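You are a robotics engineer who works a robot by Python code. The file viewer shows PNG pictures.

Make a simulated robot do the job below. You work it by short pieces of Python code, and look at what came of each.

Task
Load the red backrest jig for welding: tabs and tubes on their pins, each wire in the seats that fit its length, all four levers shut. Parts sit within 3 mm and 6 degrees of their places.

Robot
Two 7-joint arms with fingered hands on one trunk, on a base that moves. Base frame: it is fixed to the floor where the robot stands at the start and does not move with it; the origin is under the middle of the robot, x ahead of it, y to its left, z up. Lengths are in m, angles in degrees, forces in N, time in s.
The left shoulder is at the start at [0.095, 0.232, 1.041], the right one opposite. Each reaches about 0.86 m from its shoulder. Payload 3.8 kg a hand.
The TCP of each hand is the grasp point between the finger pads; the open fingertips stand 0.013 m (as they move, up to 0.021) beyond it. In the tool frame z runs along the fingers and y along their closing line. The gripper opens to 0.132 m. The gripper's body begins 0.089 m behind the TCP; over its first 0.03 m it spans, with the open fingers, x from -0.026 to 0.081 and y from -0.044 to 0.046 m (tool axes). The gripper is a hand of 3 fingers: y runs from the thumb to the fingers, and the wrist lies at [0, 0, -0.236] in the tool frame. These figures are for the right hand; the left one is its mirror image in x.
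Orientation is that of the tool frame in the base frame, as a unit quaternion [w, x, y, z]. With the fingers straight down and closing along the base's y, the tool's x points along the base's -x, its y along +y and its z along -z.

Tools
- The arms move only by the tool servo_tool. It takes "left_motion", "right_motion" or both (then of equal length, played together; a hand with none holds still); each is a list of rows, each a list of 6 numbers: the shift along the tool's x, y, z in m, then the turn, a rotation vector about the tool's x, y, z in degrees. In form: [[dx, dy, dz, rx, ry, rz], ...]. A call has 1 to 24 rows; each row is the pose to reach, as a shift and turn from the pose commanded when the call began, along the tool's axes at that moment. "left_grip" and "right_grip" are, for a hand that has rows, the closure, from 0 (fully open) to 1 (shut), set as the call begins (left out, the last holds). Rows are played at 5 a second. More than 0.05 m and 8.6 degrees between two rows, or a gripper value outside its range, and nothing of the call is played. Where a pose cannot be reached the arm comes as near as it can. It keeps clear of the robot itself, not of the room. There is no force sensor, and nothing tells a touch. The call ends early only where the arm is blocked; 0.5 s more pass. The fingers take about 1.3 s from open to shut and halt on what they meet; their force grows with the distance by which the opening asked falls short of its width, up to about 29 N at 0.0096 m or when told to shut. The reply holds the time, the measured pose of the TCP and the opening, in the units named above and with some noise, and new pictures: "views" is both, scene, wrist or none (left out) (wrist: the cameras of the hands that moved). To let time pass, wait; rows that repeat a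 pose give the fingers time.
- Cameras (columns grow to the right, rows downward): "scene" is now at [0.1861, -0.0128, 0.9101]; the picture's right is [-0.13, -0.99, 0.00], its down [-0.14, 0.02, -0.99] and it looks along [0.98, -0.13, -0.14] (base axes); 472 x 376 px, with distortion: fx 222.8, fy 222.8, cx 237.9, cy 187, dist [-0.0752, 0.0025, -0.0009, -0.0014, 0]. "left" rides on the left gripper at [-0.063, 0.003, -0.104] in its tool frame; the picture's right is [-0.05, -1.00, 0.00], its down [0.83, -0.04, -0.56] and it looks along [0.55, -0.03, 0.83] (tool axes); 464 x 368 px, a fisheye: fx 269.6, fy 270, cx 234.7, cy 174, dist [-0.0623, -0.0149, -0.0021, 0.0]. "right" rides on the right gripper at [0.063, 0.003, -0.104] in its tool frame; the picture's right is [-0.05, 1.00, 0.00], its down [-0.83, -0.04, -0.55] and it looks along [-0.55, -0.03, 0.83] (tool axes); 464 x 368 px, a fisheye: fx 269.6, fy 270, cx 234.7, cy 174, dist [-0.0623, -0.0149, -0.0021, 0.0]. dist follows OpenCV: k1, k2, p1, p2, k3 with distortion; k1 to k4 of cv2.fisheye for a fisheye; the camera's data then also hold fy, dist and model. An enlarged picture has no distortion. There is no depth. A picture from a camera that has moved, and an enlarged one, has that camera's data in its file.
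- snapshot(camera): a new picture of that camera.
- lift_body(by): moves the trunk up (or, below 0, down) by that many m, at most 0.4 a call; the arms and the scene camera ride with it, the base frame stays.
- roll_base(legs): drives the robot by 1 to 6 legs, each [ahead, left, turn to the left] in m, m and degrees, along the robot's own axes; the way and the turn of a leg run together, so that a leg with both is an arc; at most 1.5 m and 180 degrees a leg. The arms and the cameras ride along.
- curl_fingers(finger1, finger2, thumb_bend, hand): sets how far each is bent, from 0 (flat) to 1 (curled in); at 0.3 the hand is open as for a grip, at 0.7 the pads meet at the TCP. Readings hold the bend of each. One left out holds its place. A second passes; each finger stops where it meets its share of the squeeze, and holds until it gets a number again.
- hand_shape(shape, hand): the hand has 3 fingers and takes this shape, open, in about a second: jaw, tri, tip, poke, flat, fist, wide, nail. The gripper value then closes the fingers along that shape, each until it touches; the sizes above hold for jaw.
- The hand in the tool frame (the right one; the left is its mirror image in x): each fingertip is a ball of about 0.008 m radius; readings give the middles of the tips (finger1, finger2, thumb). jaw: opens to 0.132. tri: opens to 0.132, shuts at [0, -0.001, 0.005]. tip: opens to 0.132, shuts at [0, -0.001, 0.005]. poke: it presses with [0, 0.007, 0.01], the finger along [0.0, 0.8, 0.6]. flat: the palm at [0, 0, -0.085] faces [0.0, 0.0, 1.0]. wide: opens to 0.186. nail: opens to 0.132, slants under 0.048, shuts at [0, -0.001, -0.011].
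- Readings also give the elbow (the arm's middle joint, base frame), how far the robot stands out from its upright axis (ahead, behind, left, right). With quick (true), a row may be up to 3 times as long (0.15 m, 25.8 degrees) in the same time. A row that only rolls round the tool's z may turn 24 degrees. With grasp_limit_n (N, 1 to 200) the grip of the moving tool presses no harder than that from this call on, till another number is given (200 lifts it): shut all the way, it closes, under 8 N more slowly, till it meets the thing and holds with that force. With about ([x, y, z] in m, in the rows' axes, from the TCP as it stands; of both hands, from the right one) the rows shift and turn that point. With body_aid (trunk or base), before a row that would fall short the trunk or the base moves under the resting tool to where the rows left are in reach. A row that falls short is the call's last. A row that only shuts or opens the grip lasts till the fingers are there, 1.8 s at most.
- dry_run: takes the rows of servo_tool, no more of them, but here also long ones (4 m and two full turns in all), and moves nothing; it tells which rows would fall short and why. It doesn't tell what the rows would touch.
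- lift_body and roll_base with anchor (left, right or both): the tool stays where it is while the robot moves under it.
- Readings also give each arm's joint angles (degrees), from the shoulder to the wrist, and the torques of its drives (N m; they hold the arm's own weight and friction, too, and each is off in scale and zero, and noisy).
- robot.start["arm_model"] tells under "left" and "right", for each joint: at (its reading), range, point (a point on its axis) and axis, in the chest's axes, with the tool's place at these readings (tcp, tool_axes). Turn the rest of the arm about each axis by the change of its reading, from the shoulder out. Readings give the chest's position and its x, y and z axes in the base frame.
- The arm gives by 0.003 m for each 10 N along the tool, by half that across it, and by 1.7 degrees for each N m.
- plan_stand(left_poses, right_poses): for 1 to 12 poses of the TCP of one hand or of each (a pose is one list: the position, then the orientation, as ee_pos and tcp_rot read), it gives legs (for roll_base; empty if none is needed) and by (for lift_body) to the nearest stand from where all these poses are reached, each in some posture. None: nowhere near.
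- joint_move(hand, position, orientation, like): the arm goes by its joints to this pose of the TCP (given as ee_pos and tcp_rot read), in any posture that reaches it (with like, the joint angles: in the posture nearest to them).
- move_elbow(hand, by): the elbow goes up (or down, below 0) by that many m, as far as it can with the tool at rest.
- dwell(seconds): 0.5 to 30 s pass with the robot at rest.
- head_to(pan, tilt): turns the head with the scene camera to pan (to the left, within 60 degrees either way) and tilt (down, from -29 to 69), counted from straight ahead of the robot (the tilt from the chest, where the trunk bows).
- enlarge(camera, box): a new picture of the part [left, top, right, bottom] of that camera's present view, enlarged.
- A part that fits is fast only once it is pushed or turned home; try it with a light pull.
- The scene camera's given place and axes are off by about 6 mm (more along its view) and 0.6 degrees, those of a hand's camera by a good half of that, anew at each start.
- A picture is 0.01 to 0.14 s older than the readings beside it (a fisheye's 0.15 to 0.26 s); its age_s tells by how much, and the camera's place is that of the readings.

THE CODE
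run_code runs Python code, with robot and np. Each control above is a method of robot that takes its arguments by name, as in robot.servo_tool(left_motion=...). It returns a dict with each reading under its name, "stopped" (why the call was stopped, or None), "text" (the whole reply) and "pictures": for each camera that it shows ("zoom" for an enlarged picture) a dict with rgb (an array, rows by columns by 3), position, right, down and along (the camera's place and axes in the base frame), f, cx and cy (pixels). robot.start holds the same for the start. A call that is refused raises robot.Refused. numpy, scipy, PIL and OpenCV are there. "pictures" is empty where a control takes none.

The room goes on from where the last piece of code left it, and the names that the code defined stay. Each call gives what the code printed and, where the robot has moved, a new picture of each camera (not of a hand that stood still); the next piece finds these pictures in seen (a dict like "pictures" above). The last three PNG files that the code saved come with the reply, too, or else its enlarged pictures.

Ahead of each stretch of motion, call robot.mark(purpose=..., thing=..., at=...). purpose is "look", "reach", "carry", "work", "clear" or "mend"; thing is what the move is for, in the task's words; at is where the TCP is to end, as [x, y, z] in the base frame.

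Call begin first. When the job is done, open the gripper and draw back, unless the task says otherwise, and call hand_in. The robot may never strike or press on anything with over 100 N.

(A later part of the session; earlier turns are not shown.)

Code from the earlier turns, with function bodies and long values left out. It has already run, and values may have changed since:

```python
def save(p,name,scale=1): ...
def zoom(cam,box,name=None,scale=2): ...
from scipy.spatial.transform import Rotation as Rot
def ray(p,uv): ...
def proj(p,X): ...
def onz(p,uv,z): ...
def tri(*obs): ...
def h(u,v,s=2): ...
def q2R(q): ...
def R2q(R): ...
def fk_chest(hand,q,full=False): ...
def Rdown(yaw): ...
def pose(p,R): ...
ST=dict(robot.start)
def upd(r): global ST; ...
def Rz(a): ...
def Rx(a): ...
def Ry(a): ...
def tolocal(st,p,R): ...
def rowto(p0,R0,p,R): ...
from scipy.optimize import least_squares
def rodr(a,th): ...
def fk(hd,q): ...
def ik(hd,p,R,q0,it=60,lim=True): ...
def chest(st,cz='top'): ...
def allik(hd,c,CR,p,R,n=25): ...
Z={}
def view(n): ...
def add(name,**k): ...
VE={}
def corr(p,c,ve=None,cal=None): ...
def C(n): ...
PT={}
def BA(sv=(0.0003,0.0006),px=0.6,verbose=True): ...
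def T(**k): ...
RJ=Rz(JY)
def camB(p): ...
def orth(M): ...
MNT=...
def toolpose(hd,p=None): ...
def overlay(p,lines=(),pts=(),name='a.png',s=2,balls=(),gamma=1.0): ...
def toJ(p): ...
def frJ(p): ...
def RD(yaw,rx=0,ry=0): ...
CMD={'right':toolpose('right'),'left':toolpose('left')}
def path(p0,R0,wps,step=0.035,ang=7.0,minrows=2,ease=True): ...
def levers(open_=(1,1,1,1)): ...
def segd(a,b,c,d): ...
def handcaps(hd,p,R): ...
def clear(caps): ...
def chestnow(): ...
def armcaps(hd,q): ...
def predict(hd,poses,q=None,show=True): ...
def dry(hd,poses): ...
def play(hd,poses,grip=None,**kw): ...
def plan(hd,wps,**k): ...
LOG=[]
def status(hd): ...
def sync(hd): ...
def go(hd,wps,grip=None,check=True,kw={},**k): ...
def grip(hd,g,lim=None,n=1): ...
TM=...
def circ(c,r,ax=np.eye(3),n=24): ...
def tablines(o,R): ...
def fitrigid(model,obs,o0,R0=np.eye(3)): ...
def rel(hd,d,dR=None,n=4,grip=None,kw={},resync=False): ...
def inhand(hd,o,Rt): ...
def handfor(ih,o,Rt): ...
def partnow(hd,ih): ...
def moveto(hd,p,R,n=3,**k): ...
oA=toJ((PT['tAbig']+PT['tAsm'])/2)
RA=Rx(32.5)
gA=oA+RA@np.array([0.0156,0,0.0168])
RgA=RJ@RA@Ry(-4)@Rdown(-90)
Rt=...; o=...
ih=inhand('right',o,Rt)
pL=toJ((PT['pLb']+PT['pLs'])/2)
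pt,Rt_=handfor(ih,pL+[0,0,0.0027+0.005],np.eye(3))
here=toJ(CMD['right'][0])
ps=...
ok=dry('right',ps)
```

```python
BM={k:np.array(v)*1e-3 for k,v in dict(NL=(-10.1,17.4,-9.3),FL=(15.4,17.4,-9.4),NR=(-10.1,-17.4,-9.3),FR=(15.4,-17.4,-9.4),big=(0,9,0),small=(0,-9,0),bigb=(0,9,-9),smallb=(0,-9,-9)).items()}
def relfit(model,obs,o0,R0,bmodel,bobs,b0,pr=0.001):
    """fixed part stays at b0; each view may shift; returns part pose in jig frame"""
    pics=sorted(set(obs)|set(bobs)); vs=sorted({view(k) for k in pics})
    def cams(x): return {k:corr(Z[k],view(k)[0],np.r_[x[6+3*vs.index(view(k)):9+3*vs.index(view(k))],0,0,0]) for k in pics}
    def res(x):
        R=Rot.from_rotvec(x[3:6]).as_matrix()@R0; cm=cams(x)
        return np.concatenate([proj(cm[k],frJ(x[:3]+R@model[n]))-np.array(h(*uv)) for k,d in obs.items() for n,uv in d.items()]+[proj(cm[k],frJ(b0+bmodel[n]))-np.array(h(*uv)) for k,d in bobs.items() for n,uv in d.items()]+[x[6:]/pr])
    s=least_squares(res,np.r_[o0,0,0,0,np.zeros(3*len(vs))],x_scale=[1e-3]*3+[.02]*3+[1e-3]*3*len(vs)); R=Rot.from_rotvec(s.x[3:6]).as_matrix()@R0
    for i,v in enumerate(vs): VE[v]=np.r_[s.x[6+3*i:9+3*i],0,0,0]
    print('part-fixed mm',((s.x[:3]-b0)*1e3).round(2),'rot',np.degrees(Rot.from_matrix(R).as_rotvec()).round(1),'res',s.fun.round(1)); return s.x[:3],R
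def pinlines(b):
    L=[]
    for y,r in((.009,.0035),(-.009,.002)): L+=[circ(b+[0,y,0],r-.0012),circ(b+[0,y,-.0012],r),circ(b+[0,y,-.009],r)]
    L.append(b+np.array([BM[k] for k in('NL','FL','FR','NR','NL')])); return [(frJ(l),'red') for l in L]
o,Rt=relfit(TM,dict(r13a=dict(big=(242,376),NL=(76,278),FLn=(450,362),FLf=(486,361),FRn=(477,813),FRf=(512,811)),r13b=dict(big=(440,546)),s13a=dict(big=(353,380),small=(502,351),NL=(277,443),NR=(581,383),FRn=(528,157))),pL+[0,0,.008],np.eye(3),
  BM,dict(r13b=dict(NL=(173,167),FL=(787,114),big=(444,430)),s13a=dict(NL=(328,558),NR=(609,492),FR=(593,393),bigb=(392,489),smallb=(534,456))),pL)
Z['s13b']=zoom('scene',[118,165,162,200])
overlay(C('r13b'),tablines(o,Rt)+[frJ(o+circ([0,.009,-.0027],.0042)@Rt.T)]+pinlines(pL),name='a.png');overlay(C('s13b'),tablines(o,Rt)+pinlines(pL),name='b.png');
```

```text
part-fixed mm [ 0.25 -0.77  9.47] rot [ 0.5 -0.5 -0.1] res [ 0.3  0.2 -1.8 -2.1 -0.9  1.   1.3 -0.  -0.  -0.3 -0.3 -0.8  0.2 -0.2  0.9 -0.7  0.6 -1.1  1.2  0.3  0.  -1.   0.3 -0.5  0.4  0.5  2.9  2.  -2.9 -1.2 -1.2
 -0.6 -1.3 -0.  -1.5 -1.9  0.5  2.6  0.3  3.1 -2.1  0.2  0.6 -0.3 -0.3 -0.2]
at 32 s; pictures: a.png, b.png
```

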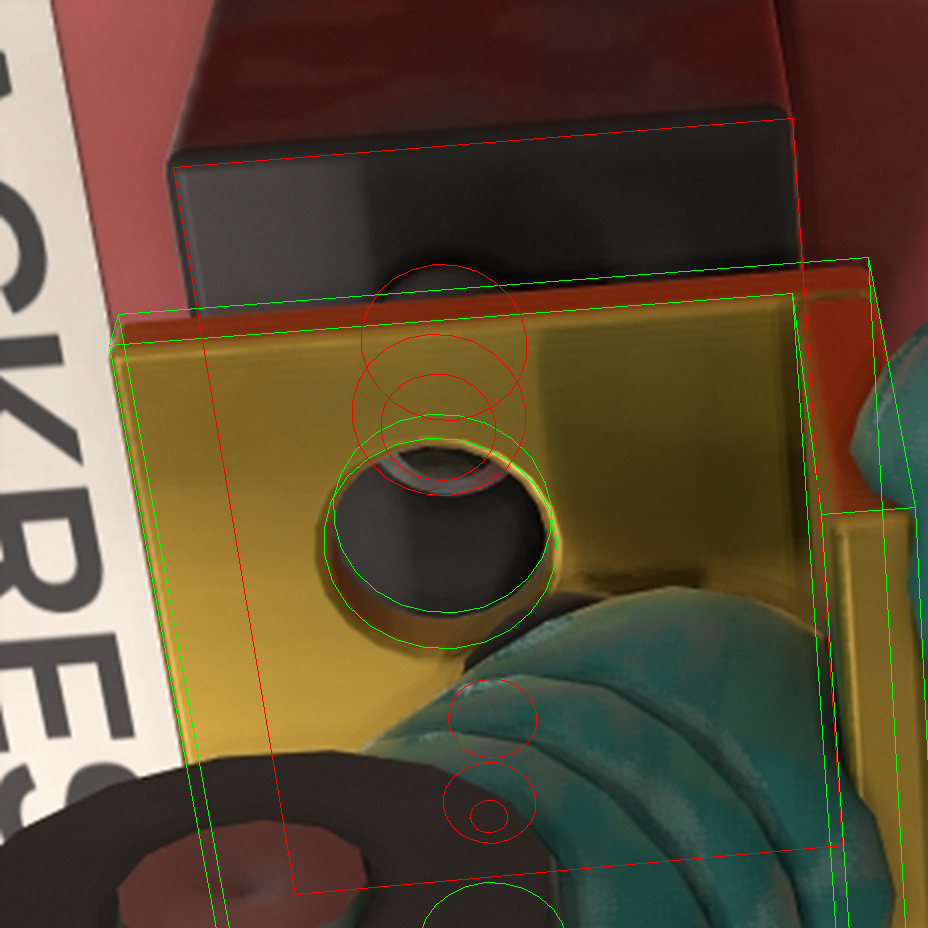

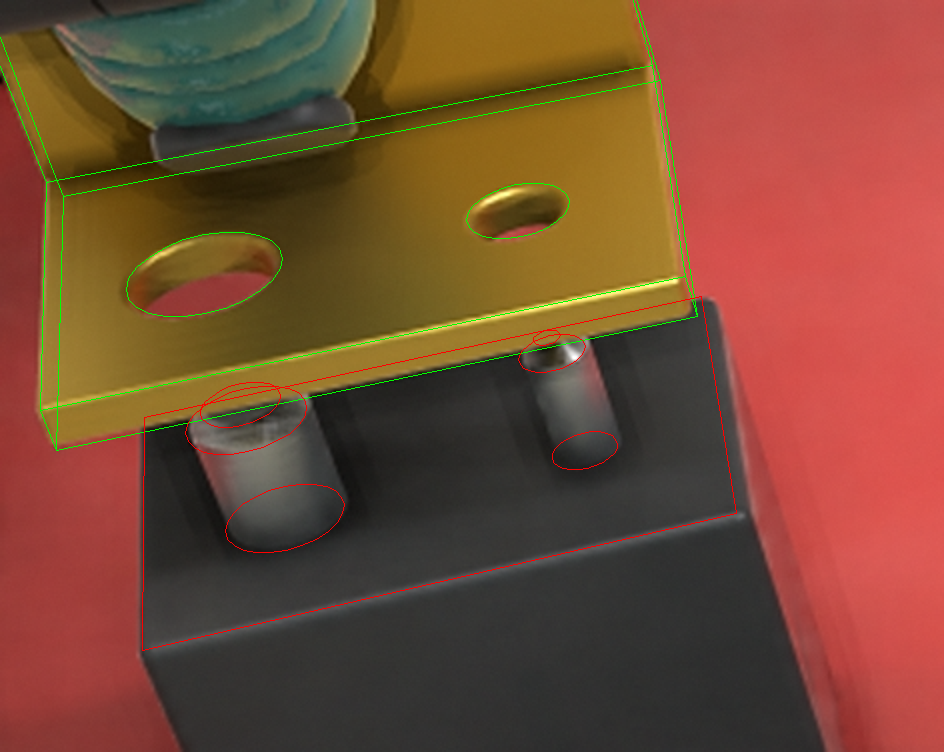

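```python
rel('right',[-0.0001,0.0005,-0.0055],n=3)
Z['r14b']=zoom('right',[178,108,232,162],'a.png'); Z['s14b']=zoom('scene',[118,165,162,200],'b.png')
```

```text
["right joints allow a turn about the tool's z of: [90.0, -250.0]"]
right J mm [-128.5   97.3  896.4] err mm [ 1.2 -1.4  0.2] deg [ 0.3   0.11 -0.08] open 0.0001 q [94.6, 34.0, -83.5, 90.6, 86.3, -77.0, 79.9] elbowJ [-0.234 -0.186  1.189] armclear 0.115 t 32.4
at 32 s; pictures: scene, right, a.png, b.png
```

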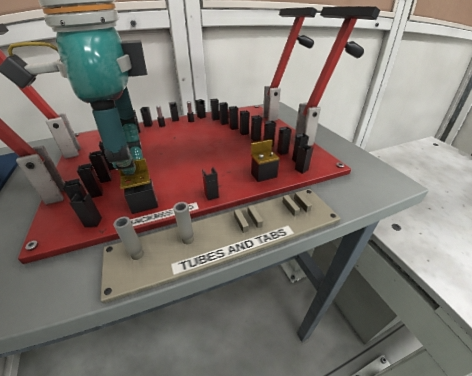

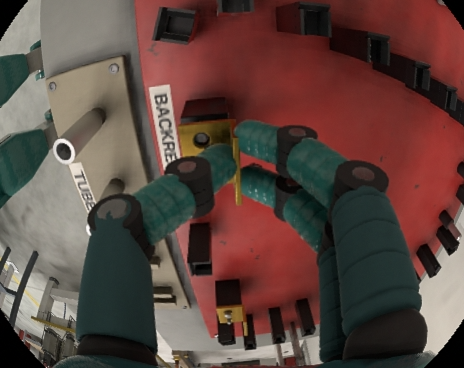

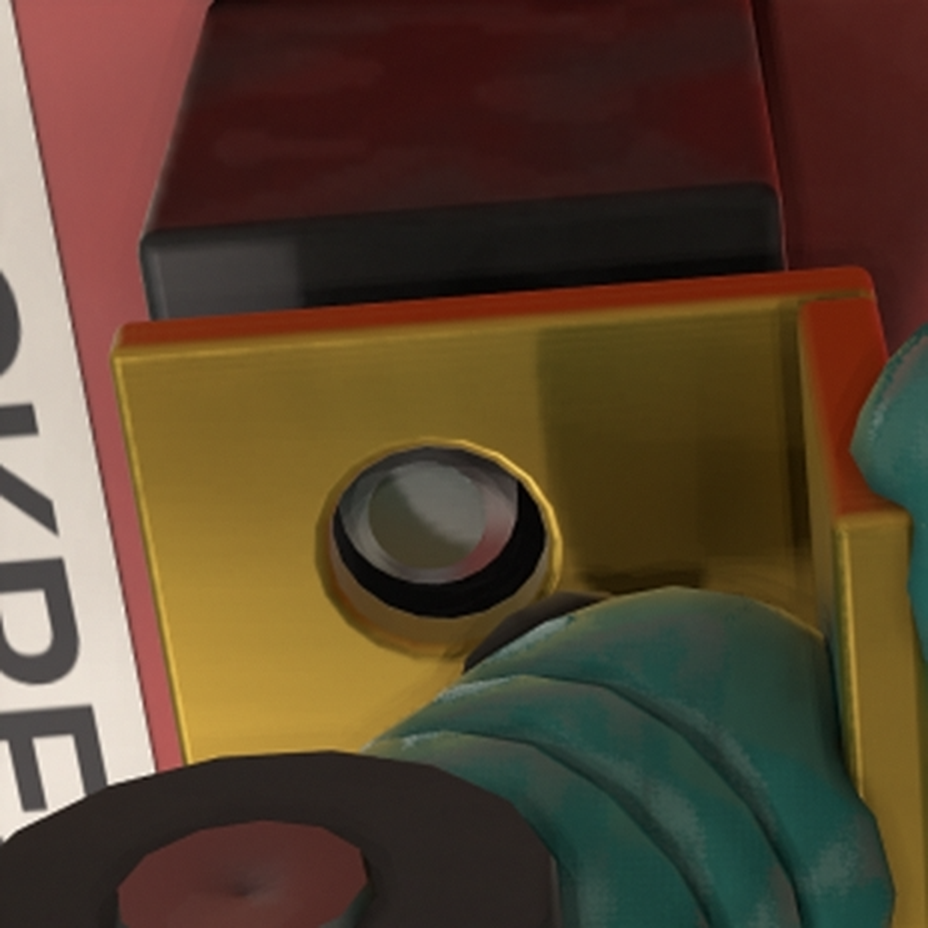

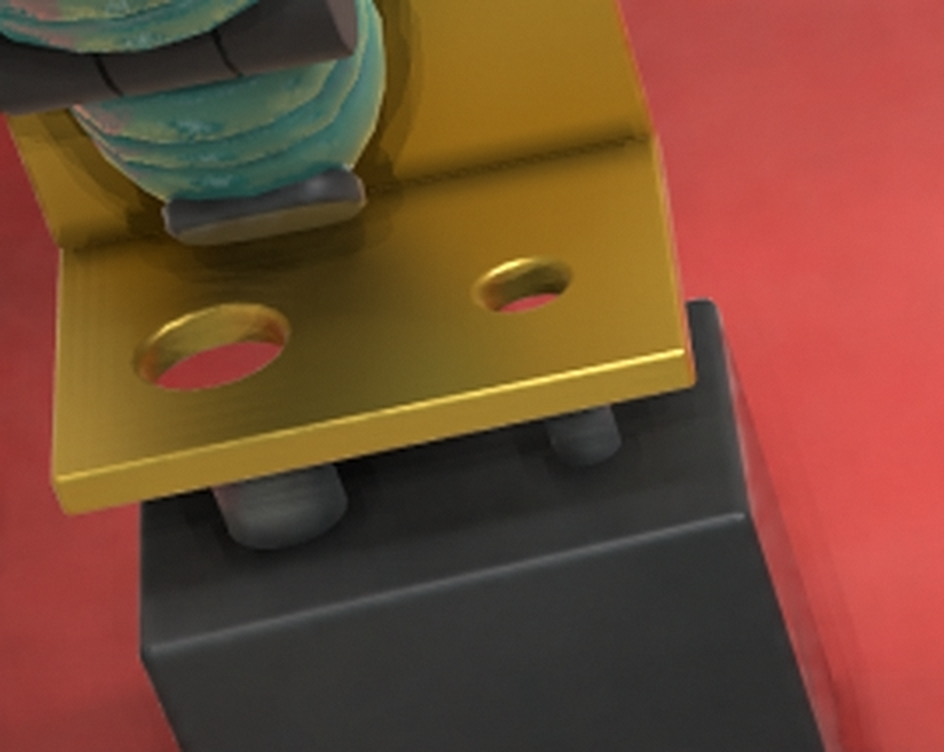

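```python
Z['r14a']=zoom('right',[170,90,300,220])
o,Rt=relfit(TM,dict(r14a=dict(big=(242,376),NL=(76,278),FLn=(450,362),FLf=(486,361),FRn=(477,813),FRf=(512,811)),r14b=dict(big=(440,546)),s14b=dict(big=(212,347),small=(522,285),NL=(56,482),NR=(686,351))),pL+[0,0,.004],np.eye(3),
  BM,dict(r14b=dict(NL=(146,247),FL=(774,193),big=(428,515)),s14b=dict(NL=(148,653),NR=(742,517),bigb=(287,516),smallb=(587,446))),pL)
overlay(C('r14b'),tablines(o,Rt)+[frJ(o+circ([0,.009,-.0027],.0042)@Rt.T)]+pinlines(pL),name='a.png');overlay(C('s14b'),tablines(o,Rt)+pinlines(pL),name='b.png');
```

```text
part-fixed mm [1.   0.49 3.97] rot [ 0.7 -0.3 -0.1] res [ 0.3  0.3 -1.6 -1.9 -0.9  1.1  1.3 -0.  -0.3 -0.8 -0.6 -1.3  0.1 -0.1  0.9 -0.9  0.7 -1.4  0.1  0.4 -0.  -0.2  1.   0.1  4.6  1.3 -4.7  0.2 -1.1 -0.7 -1.3
 -1.3  0.5  1.5  0.3  2.7 -0.3  0.6  1.2 -0.1 -0.2 -0.1]
at 32 s; pictures: a.png, b.png
```

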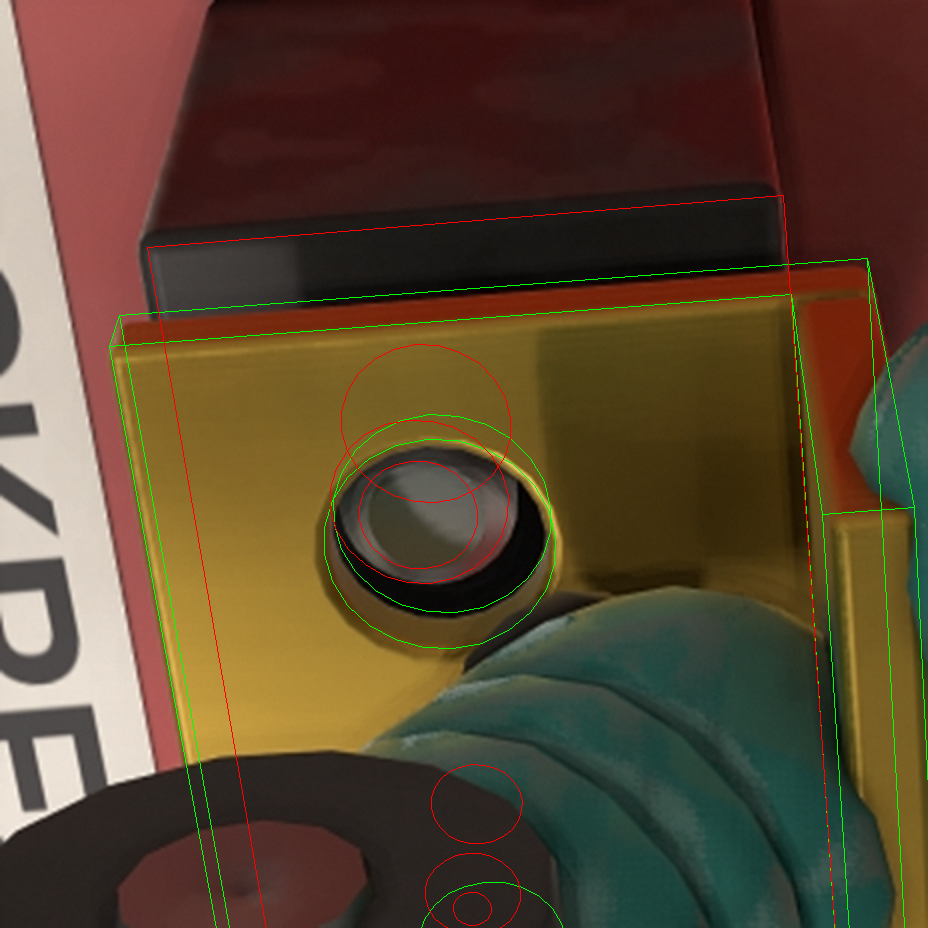

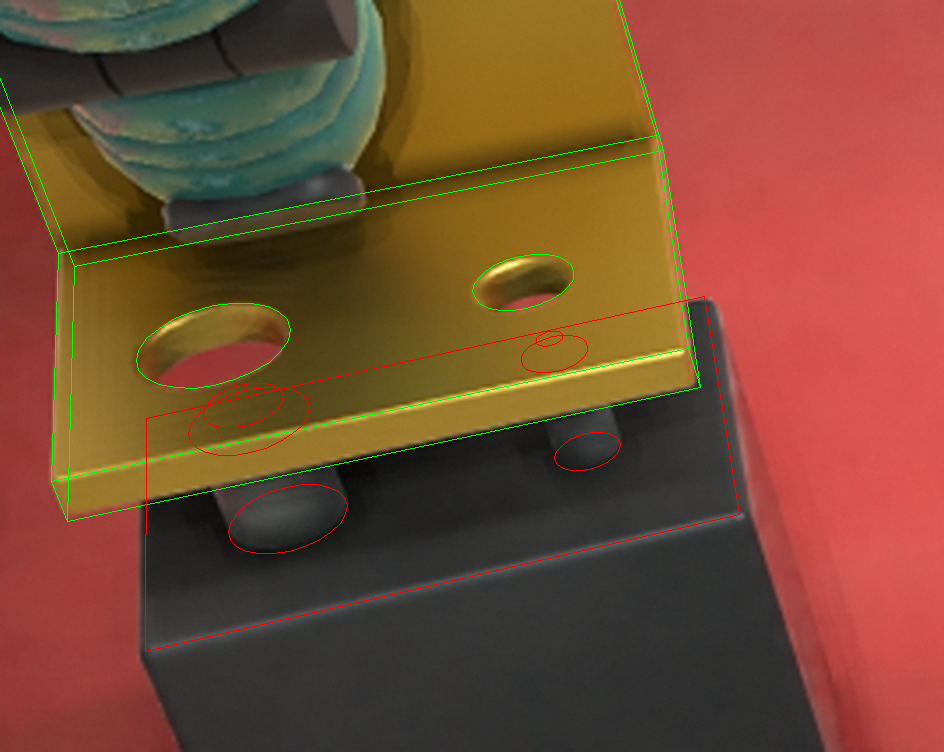

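```python
p0,R0=CMD['right']
play('right',[(p0+RJ@np.array(d)*1e-3,R0) for d in [(-0.4,-0.35,-0.3),(-0.4,-0.35,-1.5),(-0.4,-0.35,-3),(-0.4,-0.35,-5)]])
Z['r15b']=zoom('right',[178,108,232,162],'a.png'); Z['s15b']=zoom('scene',[118,165,162,200],'b.png'); print(ST['right_fingertips'],ST['right_joint torques'])
```

```text
["right joints allow a turn about the tool's z of: [90.0, -250.0]"]
right J mm [-130.    97.2  891.7] err mm [ 0.1 -1.2  0.5] deg [ 0.16  0.1  -0.1 ] open 0.0001 q [94.1, 33.8, -83.7, 90.6, 85.9, -76.6, 80.0] elbowJ [-0.233 -0.187  1.189] armclear 0.113 t 33.6
[[0.012, 0.0066, 0.005], [-0.012, 0.0072, 0.005], [0.0002, -0.0076, 0.0041]] [16.09, 4.4, 7.36, -0.11, -0.09, 0.15, -0.01]
at 34 s; pictures: scene, right, a.png, b.png
```

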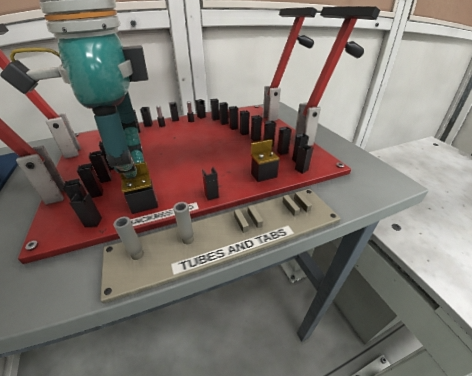

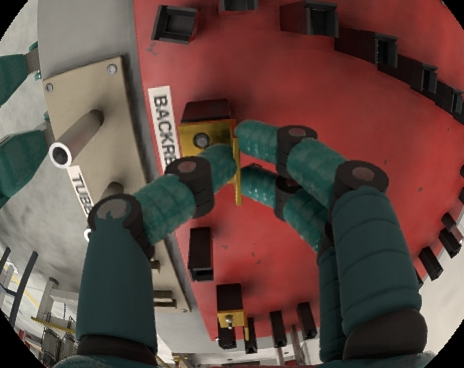

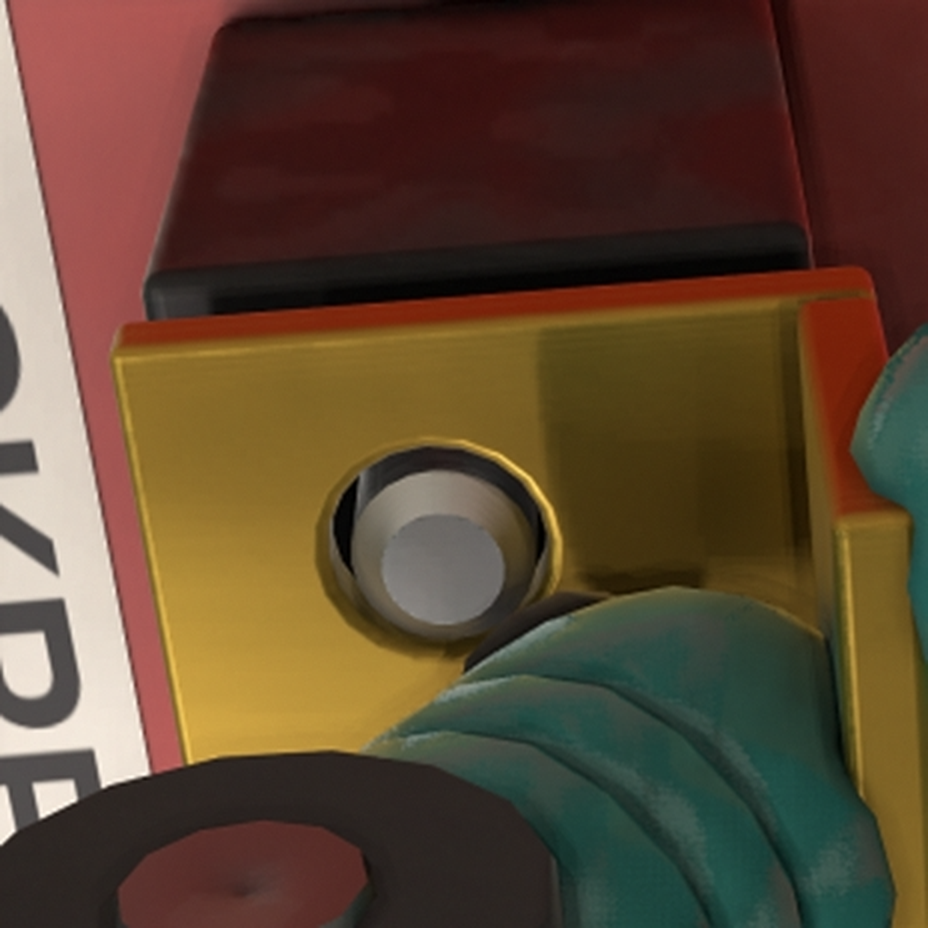

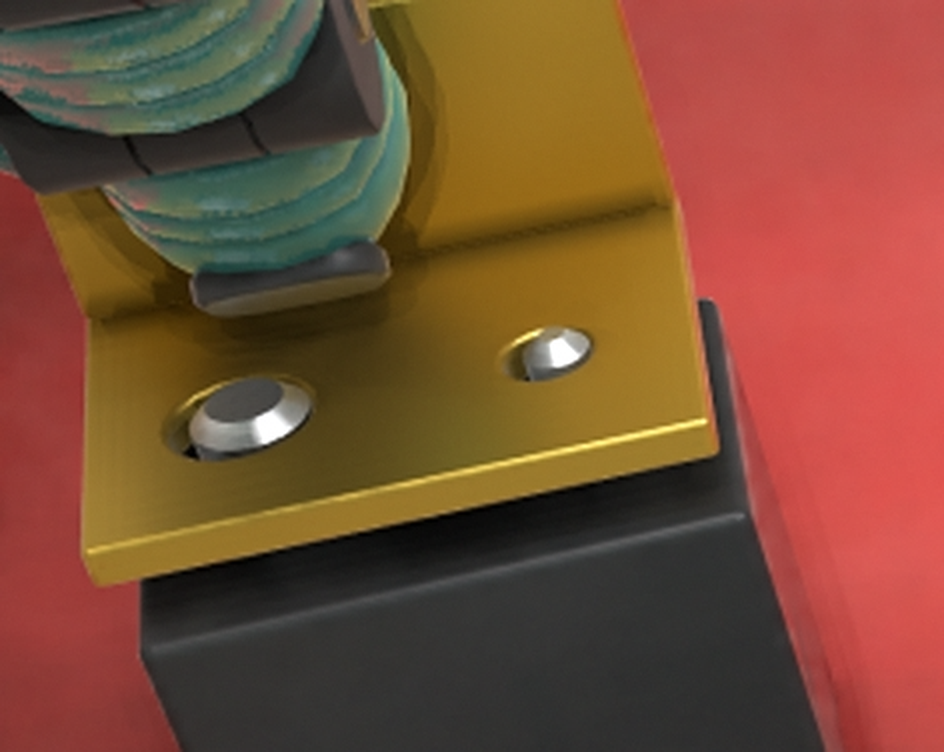

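```python
rel('right',[0,-0.0002,-0.004],n=2)
robot.mark(purpose='clear',thing='tab on the left pins',at=list(CMD['right'][0]+[0,0,0.025]))
grip('right',0.91)
t1=toJ(PT['t1']); t2=toJ(PT['t2']); print(t1,t2)
gT=t1+[-0.0029,0,-0.0035]; RT=RD(-90,ry=-3)
robot.mark(purpose='reach',thing='tube (left one)',at=list(frJ(gT)))
here=toJ(CMD['right'][0])
rel('right',[0,0,0.024],n=2)
ps=plan('right',[(frJ([-0.17,0.103,0.922]),RT),(frJ(gT+[0,0,0.03]),RT)],step=0.025)
dry('right',ps); predict('right',ps); play('right',ps,grip=0.82)
Z['r16a']=zoom('right',[170,70,300,200],'a.png'); Z['s16a']=zoom('scene',[85,165,205,270],'b.png'); print(ST['right_fingertips'])
```

```text
["right joints allow a turn about the tool's z of: [90.0, -250.0]"]
right J mm [-130.    97.4  888.1] err mm [ 0.2 -0.9  0.9] deg [0.31 0.02 0.06] open 0.0001 q [93.8, 33.7, -83.9, 90.7, 85.5, -76.4, 80.2] elbowJ [-0.231 -0.184  1.184] armclear 0.112 t 34.4
open 0.0137 [[0.0121, 0.0126, 0.0054], [-0.0117, 0.013, 0.0055], [0.0007, -0.0164, 0.0029]] None
[-0.224   0.1106  0.8853] [-0.2239  0.0507  0.8853]
["right joints allow a turn about the tool's z of: [90.0, -250.0]"]
right J mm [-128.3   98.3  914.4] err mm [1.9 0.  3.2] deg [ 0.31  0.18 -0.07] open 0.0123 q [96.4, 34.8, -83.3, 91.2, 88.2, -77.7, 79.8] elbowJ [-0.231 -0.184  1.202] armclear 0.123 t 36.6
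5 rows: every row is in reach
pred err 0.0000 armclear 0.125 handclear 0.073 q [ 97.  34. -84. 109.  86. -79.  98.] elbowJ [-0.232 -0.183  1.207]
["right joints allow a turn about the tool's z of: [70.0, -270.0]"]
right J mm [-226.8  110.3  913.6] err mm [ 0.1 -0.3  1.9] deg [ 0.23  0.1  -0.47] open 0.0234 q [97.4, 34.4, -83.8, 108.8, 86.8, -79.2, 98.0] elbowJ [-0.234 -0.182  1.209] armclear 0.128 t 38.1
[[0.0118, 0.02, 0.0051], [-0.0118, 0.0197, 0.0049], [0.0, -0.0215, 0.0035]]
at 38 s; pictures: scene, right, a.png, b.png
```

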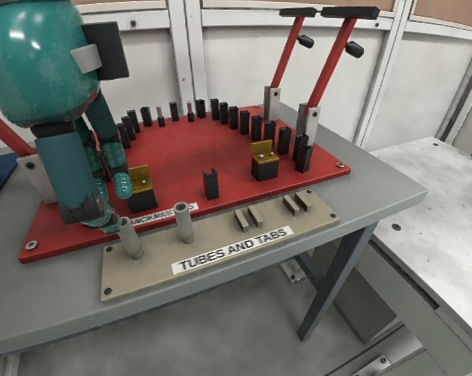

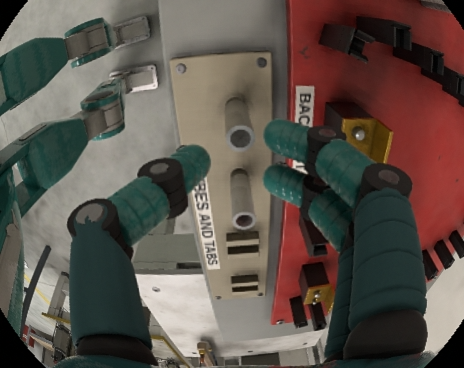

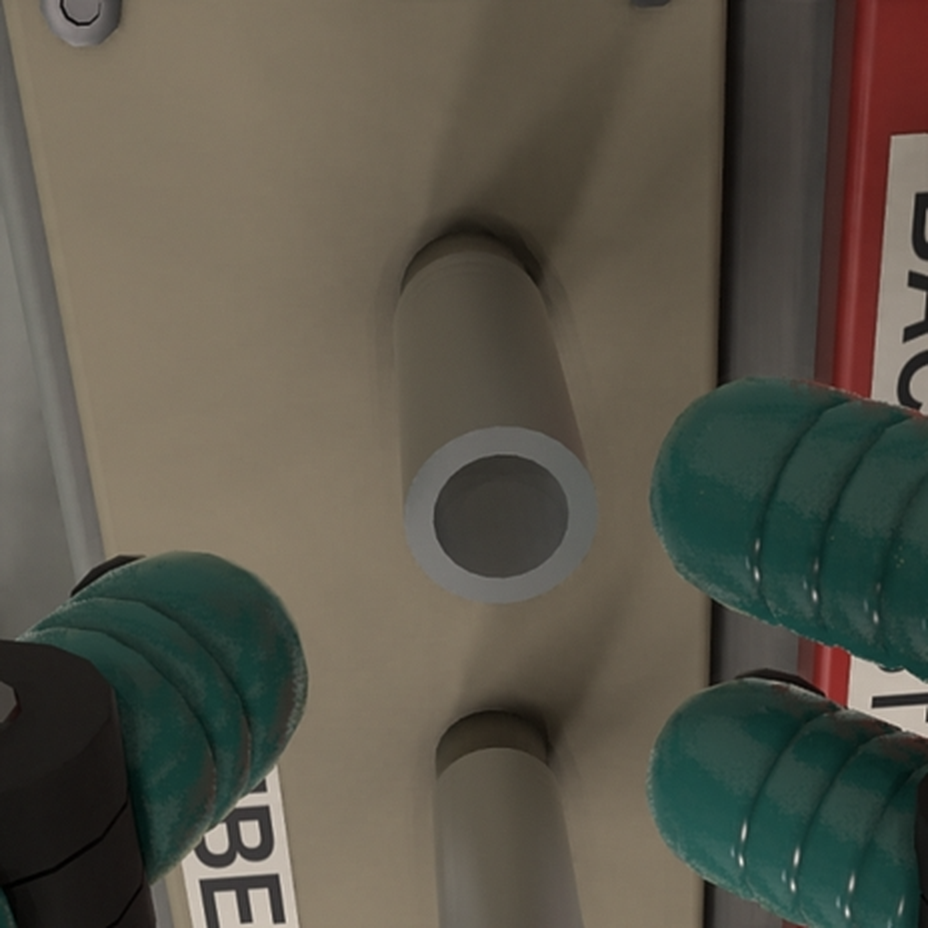

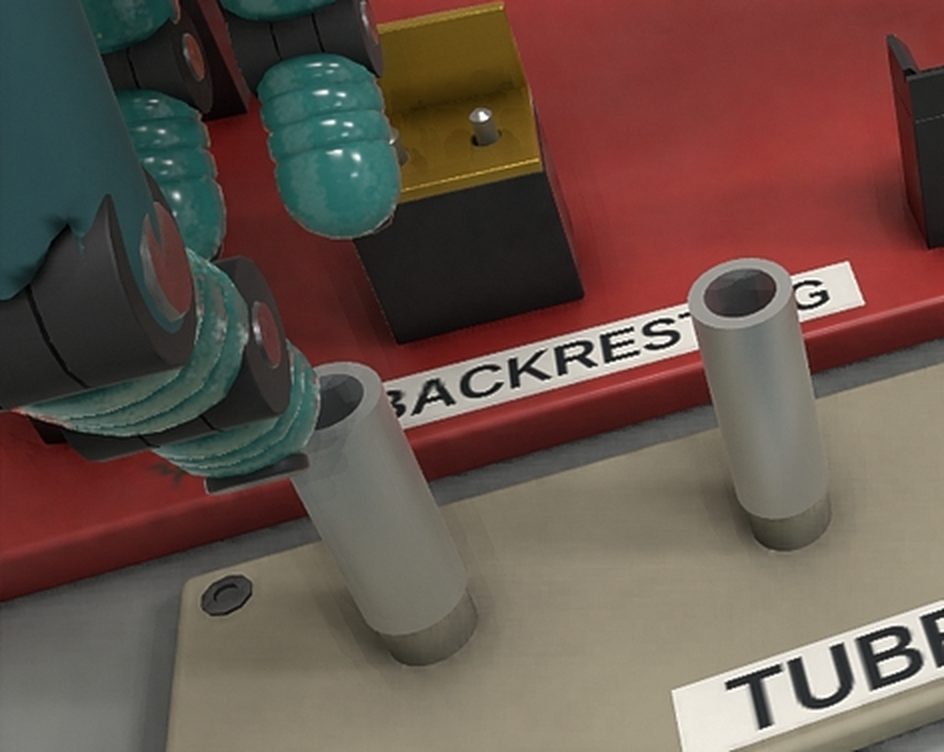

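```python
Z['r16']=seen['right']
add('t1',r16a=(501,515)); add('t2',s16a=(740,293),r16=(244,220,1)); add('trBL',s16a=(227,595),r16=(262,61.5,1)); add('trFL',r16a=(80,6))
BA(sv=(0.0008,0.001))
t1=toJ(PT['t1']); t2=toJ(PT['t2']); print(t1,t2)
c=C('r16a'); zt=PT['t1'][2]
print('OD',np.linalg.norm(onz(c,h(404,515),zt)-onz(c,h(598,515),zt)),'ID',np.linalg.norm(onz(c,h(434,516),zt)-onz(c,h(568,516),zt)))
def truetool(hd,k):
    p,R=toolpose(hd,Z[k]); v=VE.get(view(k),np.zeros(6)); Rv=Rot.from_rotvec(v[3:]).as_matrix(); return Z[k]['position']+v[:3]+Rv@(p-Z[k]['position']),Rv@R
pt,Rt=truetool('right','r16a'); print(toJ(pt),toJ(CMD['right'][0]))
tips=[pt+Rt@np.array(t) for t in ST['right_fingertips']]
def cyl(top,L,r,ax=np.array([0,0,1.])):
    a=np.cross(ax,[0,1,0]);a/=np.linalg.norm(a);B=np.stack([a,np.cross(ax,a)],1); return [frJ(circ(top,r,B)),frJ(circ(top-ax*L,r,B))]
overlay(C('r16a'),cyl(t1,0.045,0.008)+cyl(t2,0.045,0.008),balls=[(t,.008) for t in tips],name='a.png');overlay(C('s16a'),cyl(t1,0.045,0.008)+cyl(t2,0.045,0.008),balls=[(t,.008) for t in tips],name='b.png');
```

```text
cost 110.0 rms 0.44 worst [('pRb', 'r8b', array([-3. , -1.4])), ('bRNL', 's2a', array([-0.8,  2.9])), ('bRFL', 'r7a', array([ 0.5, -2.5])), ('bRNL', 's4a', array([0.5, 1.8])), ('bRFL', 'r7b', array([-1.3,  1. ]))]
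s [ 1.8 -1.6 -4.5] [-0.17 -0.23  0.32] +- [0.7 1.1 1. ] [0.1  0.09 0.09]
r [-0.9 -0.1  1.8] [ 0.22  0.14 -0.16] +- [0.7 0.8 1.3] [0.09 0.09 0.09]
l [ 0. -0. -0.] [-0.  0.  0.] +- [2. 2. 4.] [0.23 0.23 0.23]
r0 [ 0.7  0.4 -0.1] [0.01 0.02 0.03] | r1 [-0.5 -0.3 -0.6] [-0.01  0.04 -0.02] | r11 [-0.1  0.1 -0. ] [ 0. -0.  0.] | r16 [-0.1 -0.1 -0.2] [-0.   -0.   -0.01] | r2 [-0.1 -0.3  0.5] [-0.02 -0.02  0.01] | r3 [0.2 0.7 1.9] [ 0.   -0.01 -0.01] | r4 [1.2 0.1 0.7] [-0.01 -0.01  0.01] | r5 [-0.5  0.1 -0.3] [0.   0.01 0.02] | r6 [-0.3 -0.6 -0. ] [-0.01  0.01  0.01] | r7 [ 0.4 -0.6  0. ] [ 0.    0.01 -0.  ] | r8 [-0.3  0.5 -2. ] [-0.   -0.03 -0.03] | s0 [-0.   0.3  0.5] [ 0.    0.   -0.04] | s1 [-0.2  0.2 -0.1] [ 0.   -0.03  0.  ] | s11 [-0. -0.  0.] [-0.  0. -0.] | s16 [0.  0.  0.2] [-0. -0.  0.] | s2 [-0.2 -0.2  0. ] [ 0.   -0.    0.04] | s3 [-0.1 -0.2  0.2] [ 0.01 -0.01  0.  ] | s4 [ 0.3 -0.2 -0.2] [-0.02  0.03  0.  ] | s5 [-0.1  0.  -0.1] [-0.01  0.01  0.  ] | s7 [-0.   0.  -0.2] [-0.    0.01  0.  ] | s8 [-0.   0.1 -0.1] [ 0.01  0.   -0.  ] | s9 [ 0.   0.1 -0.2] [ 0.03 -0.01 -0.01] | 
[-0.2238  0.1105  0.8849] [-0.224   0.0506  0.885 ]
OD 0.016055601529858996 ID 0.011093712284110475
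[-0.2268  0.1102  0.9135] [-0.2269  0.1106  0.9118]
at 38 s; pictures: a.png, b.png
```

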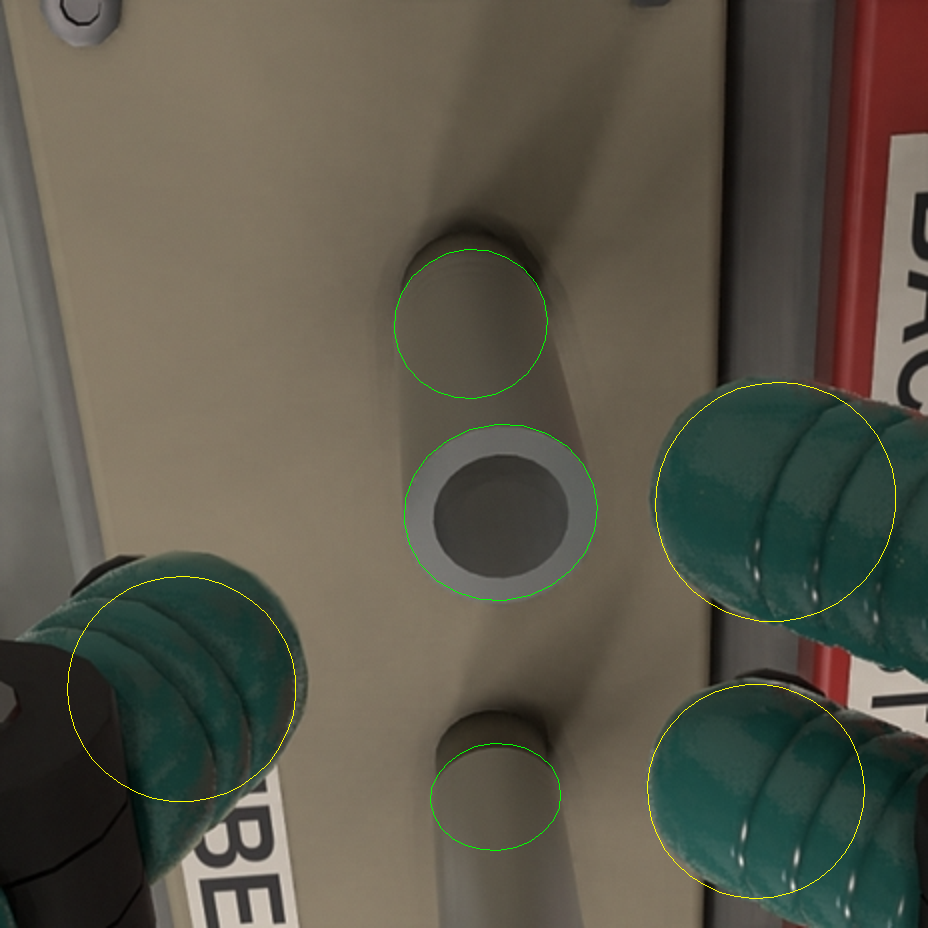

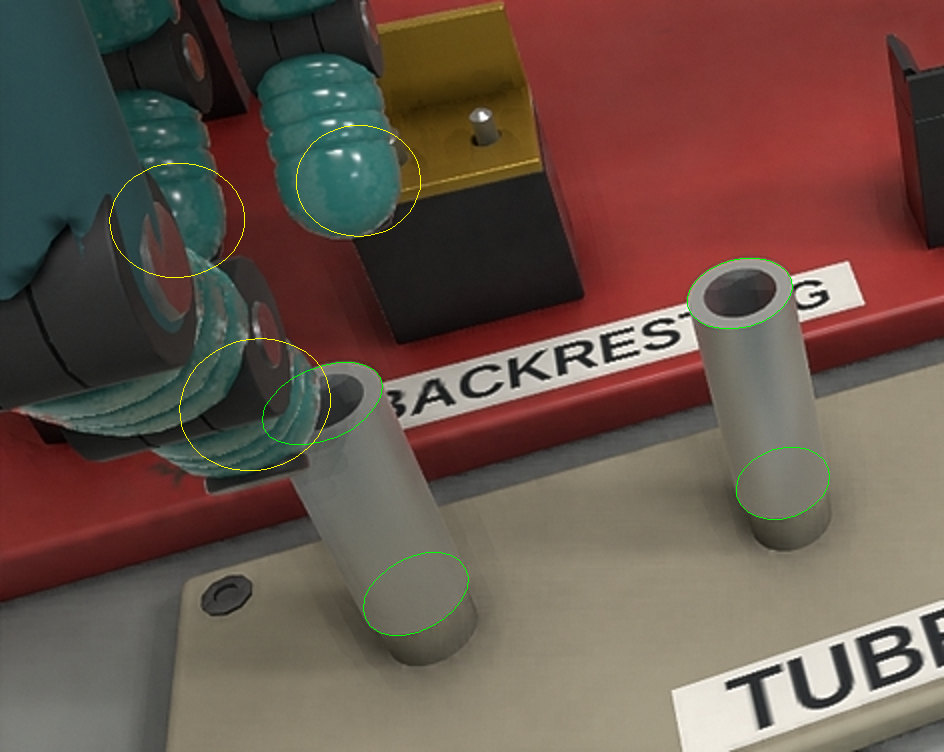

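```python
for k,obs,nom in [('r3a',dict(s3a=(414,320),r3a=(660,262)),[0.0115,0.0162,0.0054]),('r3a',dict(s3a=(502,298),r3a=(655,481)),[-0.0114,0.0165,0.0051]),('r16a',dict(s16a=(338,178),r16a=(756,790)),[-0.0118,0.0197,0.0049]),('r16a',dict(s16a=(158,215),r16a=(772,499)),[0.0118,0.02,0.0051])]:
    X,e=T(**obs); pt,Rt=truetool('right',k); print((Rt.T@(X-pt)-nom)*1e3,e)
for l in LOG: 
    print(((l['p']-np.array(l['ee']))@l['R']*1e3).round(1),end=' ')
```

```text
[0.9009 0.0992 0.1789] [0.0002, 0.0002]
[0.6002 0.1053 0.3552] [0.0, 0.0]
[ 2.0333 -0.5426 -2.1435] [0.0004, 0.0004]
[ 1.5948 -0.6731 -2.3219] [0.0002, 0.0002]
[-3.6 -1.5 -0.2] [-2.3 -1.6 -0. ] [-1.8 -0.1 -1.3] [-2.2 -0.7 -0.2] [-3.1 -0.9 -1.2] [-2.6 -1.4 -0.3] [-2.8 -0.1 -1.8] [-3.  -0.3  0.5] [-1.9 -0.7  0.3] [-3.9  0.7  0.3] [-1.4 -0.9  1.7] [-3.  -1.3  0.9] [-2.  -1.   0.9] [-2.4 -0.  -1.2] [-2.2 -0.3 -0.5]
at 38 s; pictures: none, as the robot has not moved
```

```python
MNT['right']=(np.array([0.0643,0.0026,-0.1035]),MNT['right'][1])
rel('right',[0.0005,-0.0014,-0.0335],n=3)
Z['r17a']=zoom('right',[170,100,300,230],'a.png')
grip('right',1.0,lim=10)
Z['r17b']=zoom('right',[170,100,300,230],'b.png'); Z['s17a']=zoom('scene',[85,175,175,270],'c.png')
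```

```text
["right joints allow a turn about the tool's z of: [70.0, -270.0]"]
right J mm [-225.3  111.5  881.5] err mm [1.1 2.2 3.2] deg [ 0.37  0.25 -0.34] open 0.0234 q [94.3, 32.9, -86.0, 107.2, 82.9, -77.1, 97.8] elbowJ [-0.231 -0.179  1.186] armclear 0.114 t 39.1
open 0.0056 [[0.0123, 0.0097, 0.0048], [-0.0117, 0.0111, 0.0064], [-0.0004, -0.0114, 0.0044]] None
at 40 s; pictures: scene, right, a.png, b.png, c.png
```

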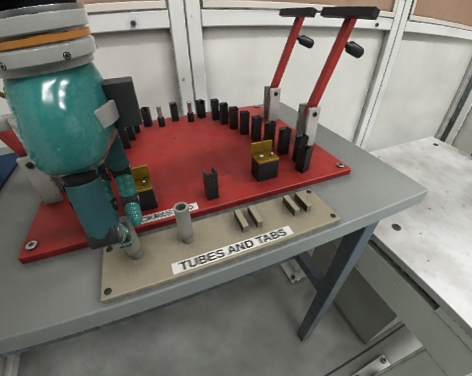

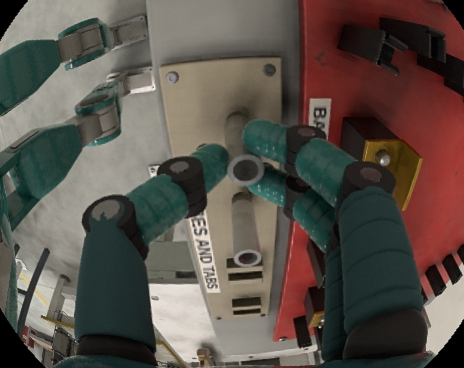

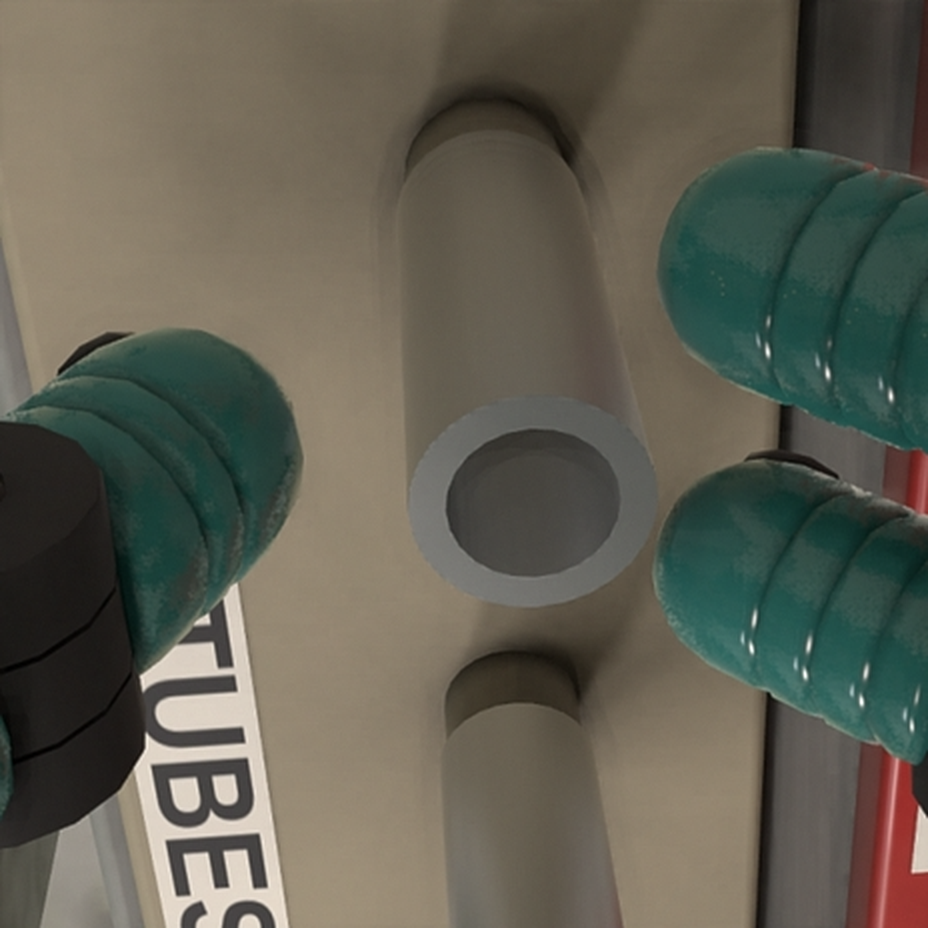

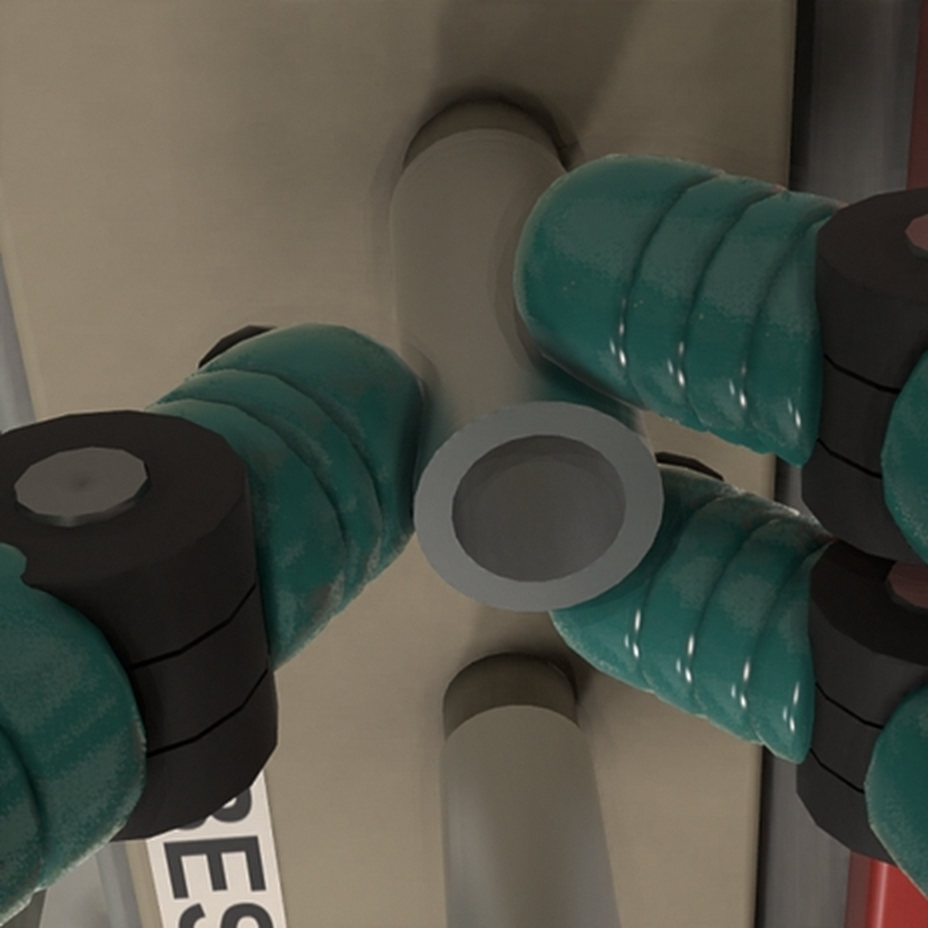

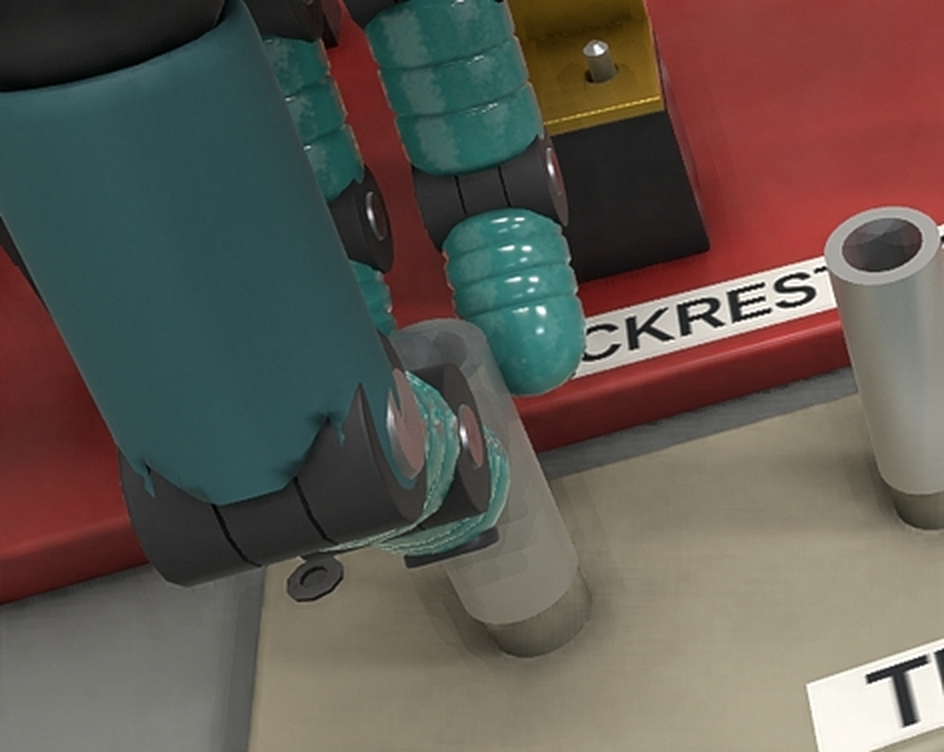

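```python
robot.mark(purpose='carry',thing='tube to the left far pin',at=list(frJ([0.134,0.036,0.90])))
here=toJ(CMD['right'][0]); R0=CMD['right'][1]
ps=[(frJ(here+[0,0,dz]),R0) for dz in (0.005,0.013,0.024,0.04)]
ps+=path(*ps[-1],[(frJ([-0.19,0.10,0.95]),R0),(frJ([-0.08,0.07,0.95]),R0)],step=0.03)
dry('right',ps); predict('right',ps); play('right',ps)
Z['r18a']=zoom('right',[170,80,300,210],'a.png'); Z['s18a']=zoom('scene',[100,70,220,170],'b.png'); print(ST['right_fingertips'])
```

```text
11 rows: every row is in reach
pred err 0.0002 armclear 0.115 handclear 0.079 q [ 98.  36. -81.  81.  93. -82.  68.] elbowJ [-0.234 -0.192  1.217]
["right joints allow a turn about the tool's z of: [100.0, -240.0]"]
right J mm [-80.7  70.8 952.1] err mm [-0.7  0.8  2.1] deg [ 0.13  0.21 -0.32] open 0.0057 q [97.9, 35.9, -80.2, 80.3, 92.6, -83.0, 67.6] elbowJ [-0.236 -0.189  1.214] armclear 0.132 t 43.1
[[0.0123, 0.0097, 0.0048], [-0.0115, 0.0106, 0.0047], [-0.0004, -0.0114, 0.0044]]
at 43 s; pictures: scene, right, a.png, b.png
```

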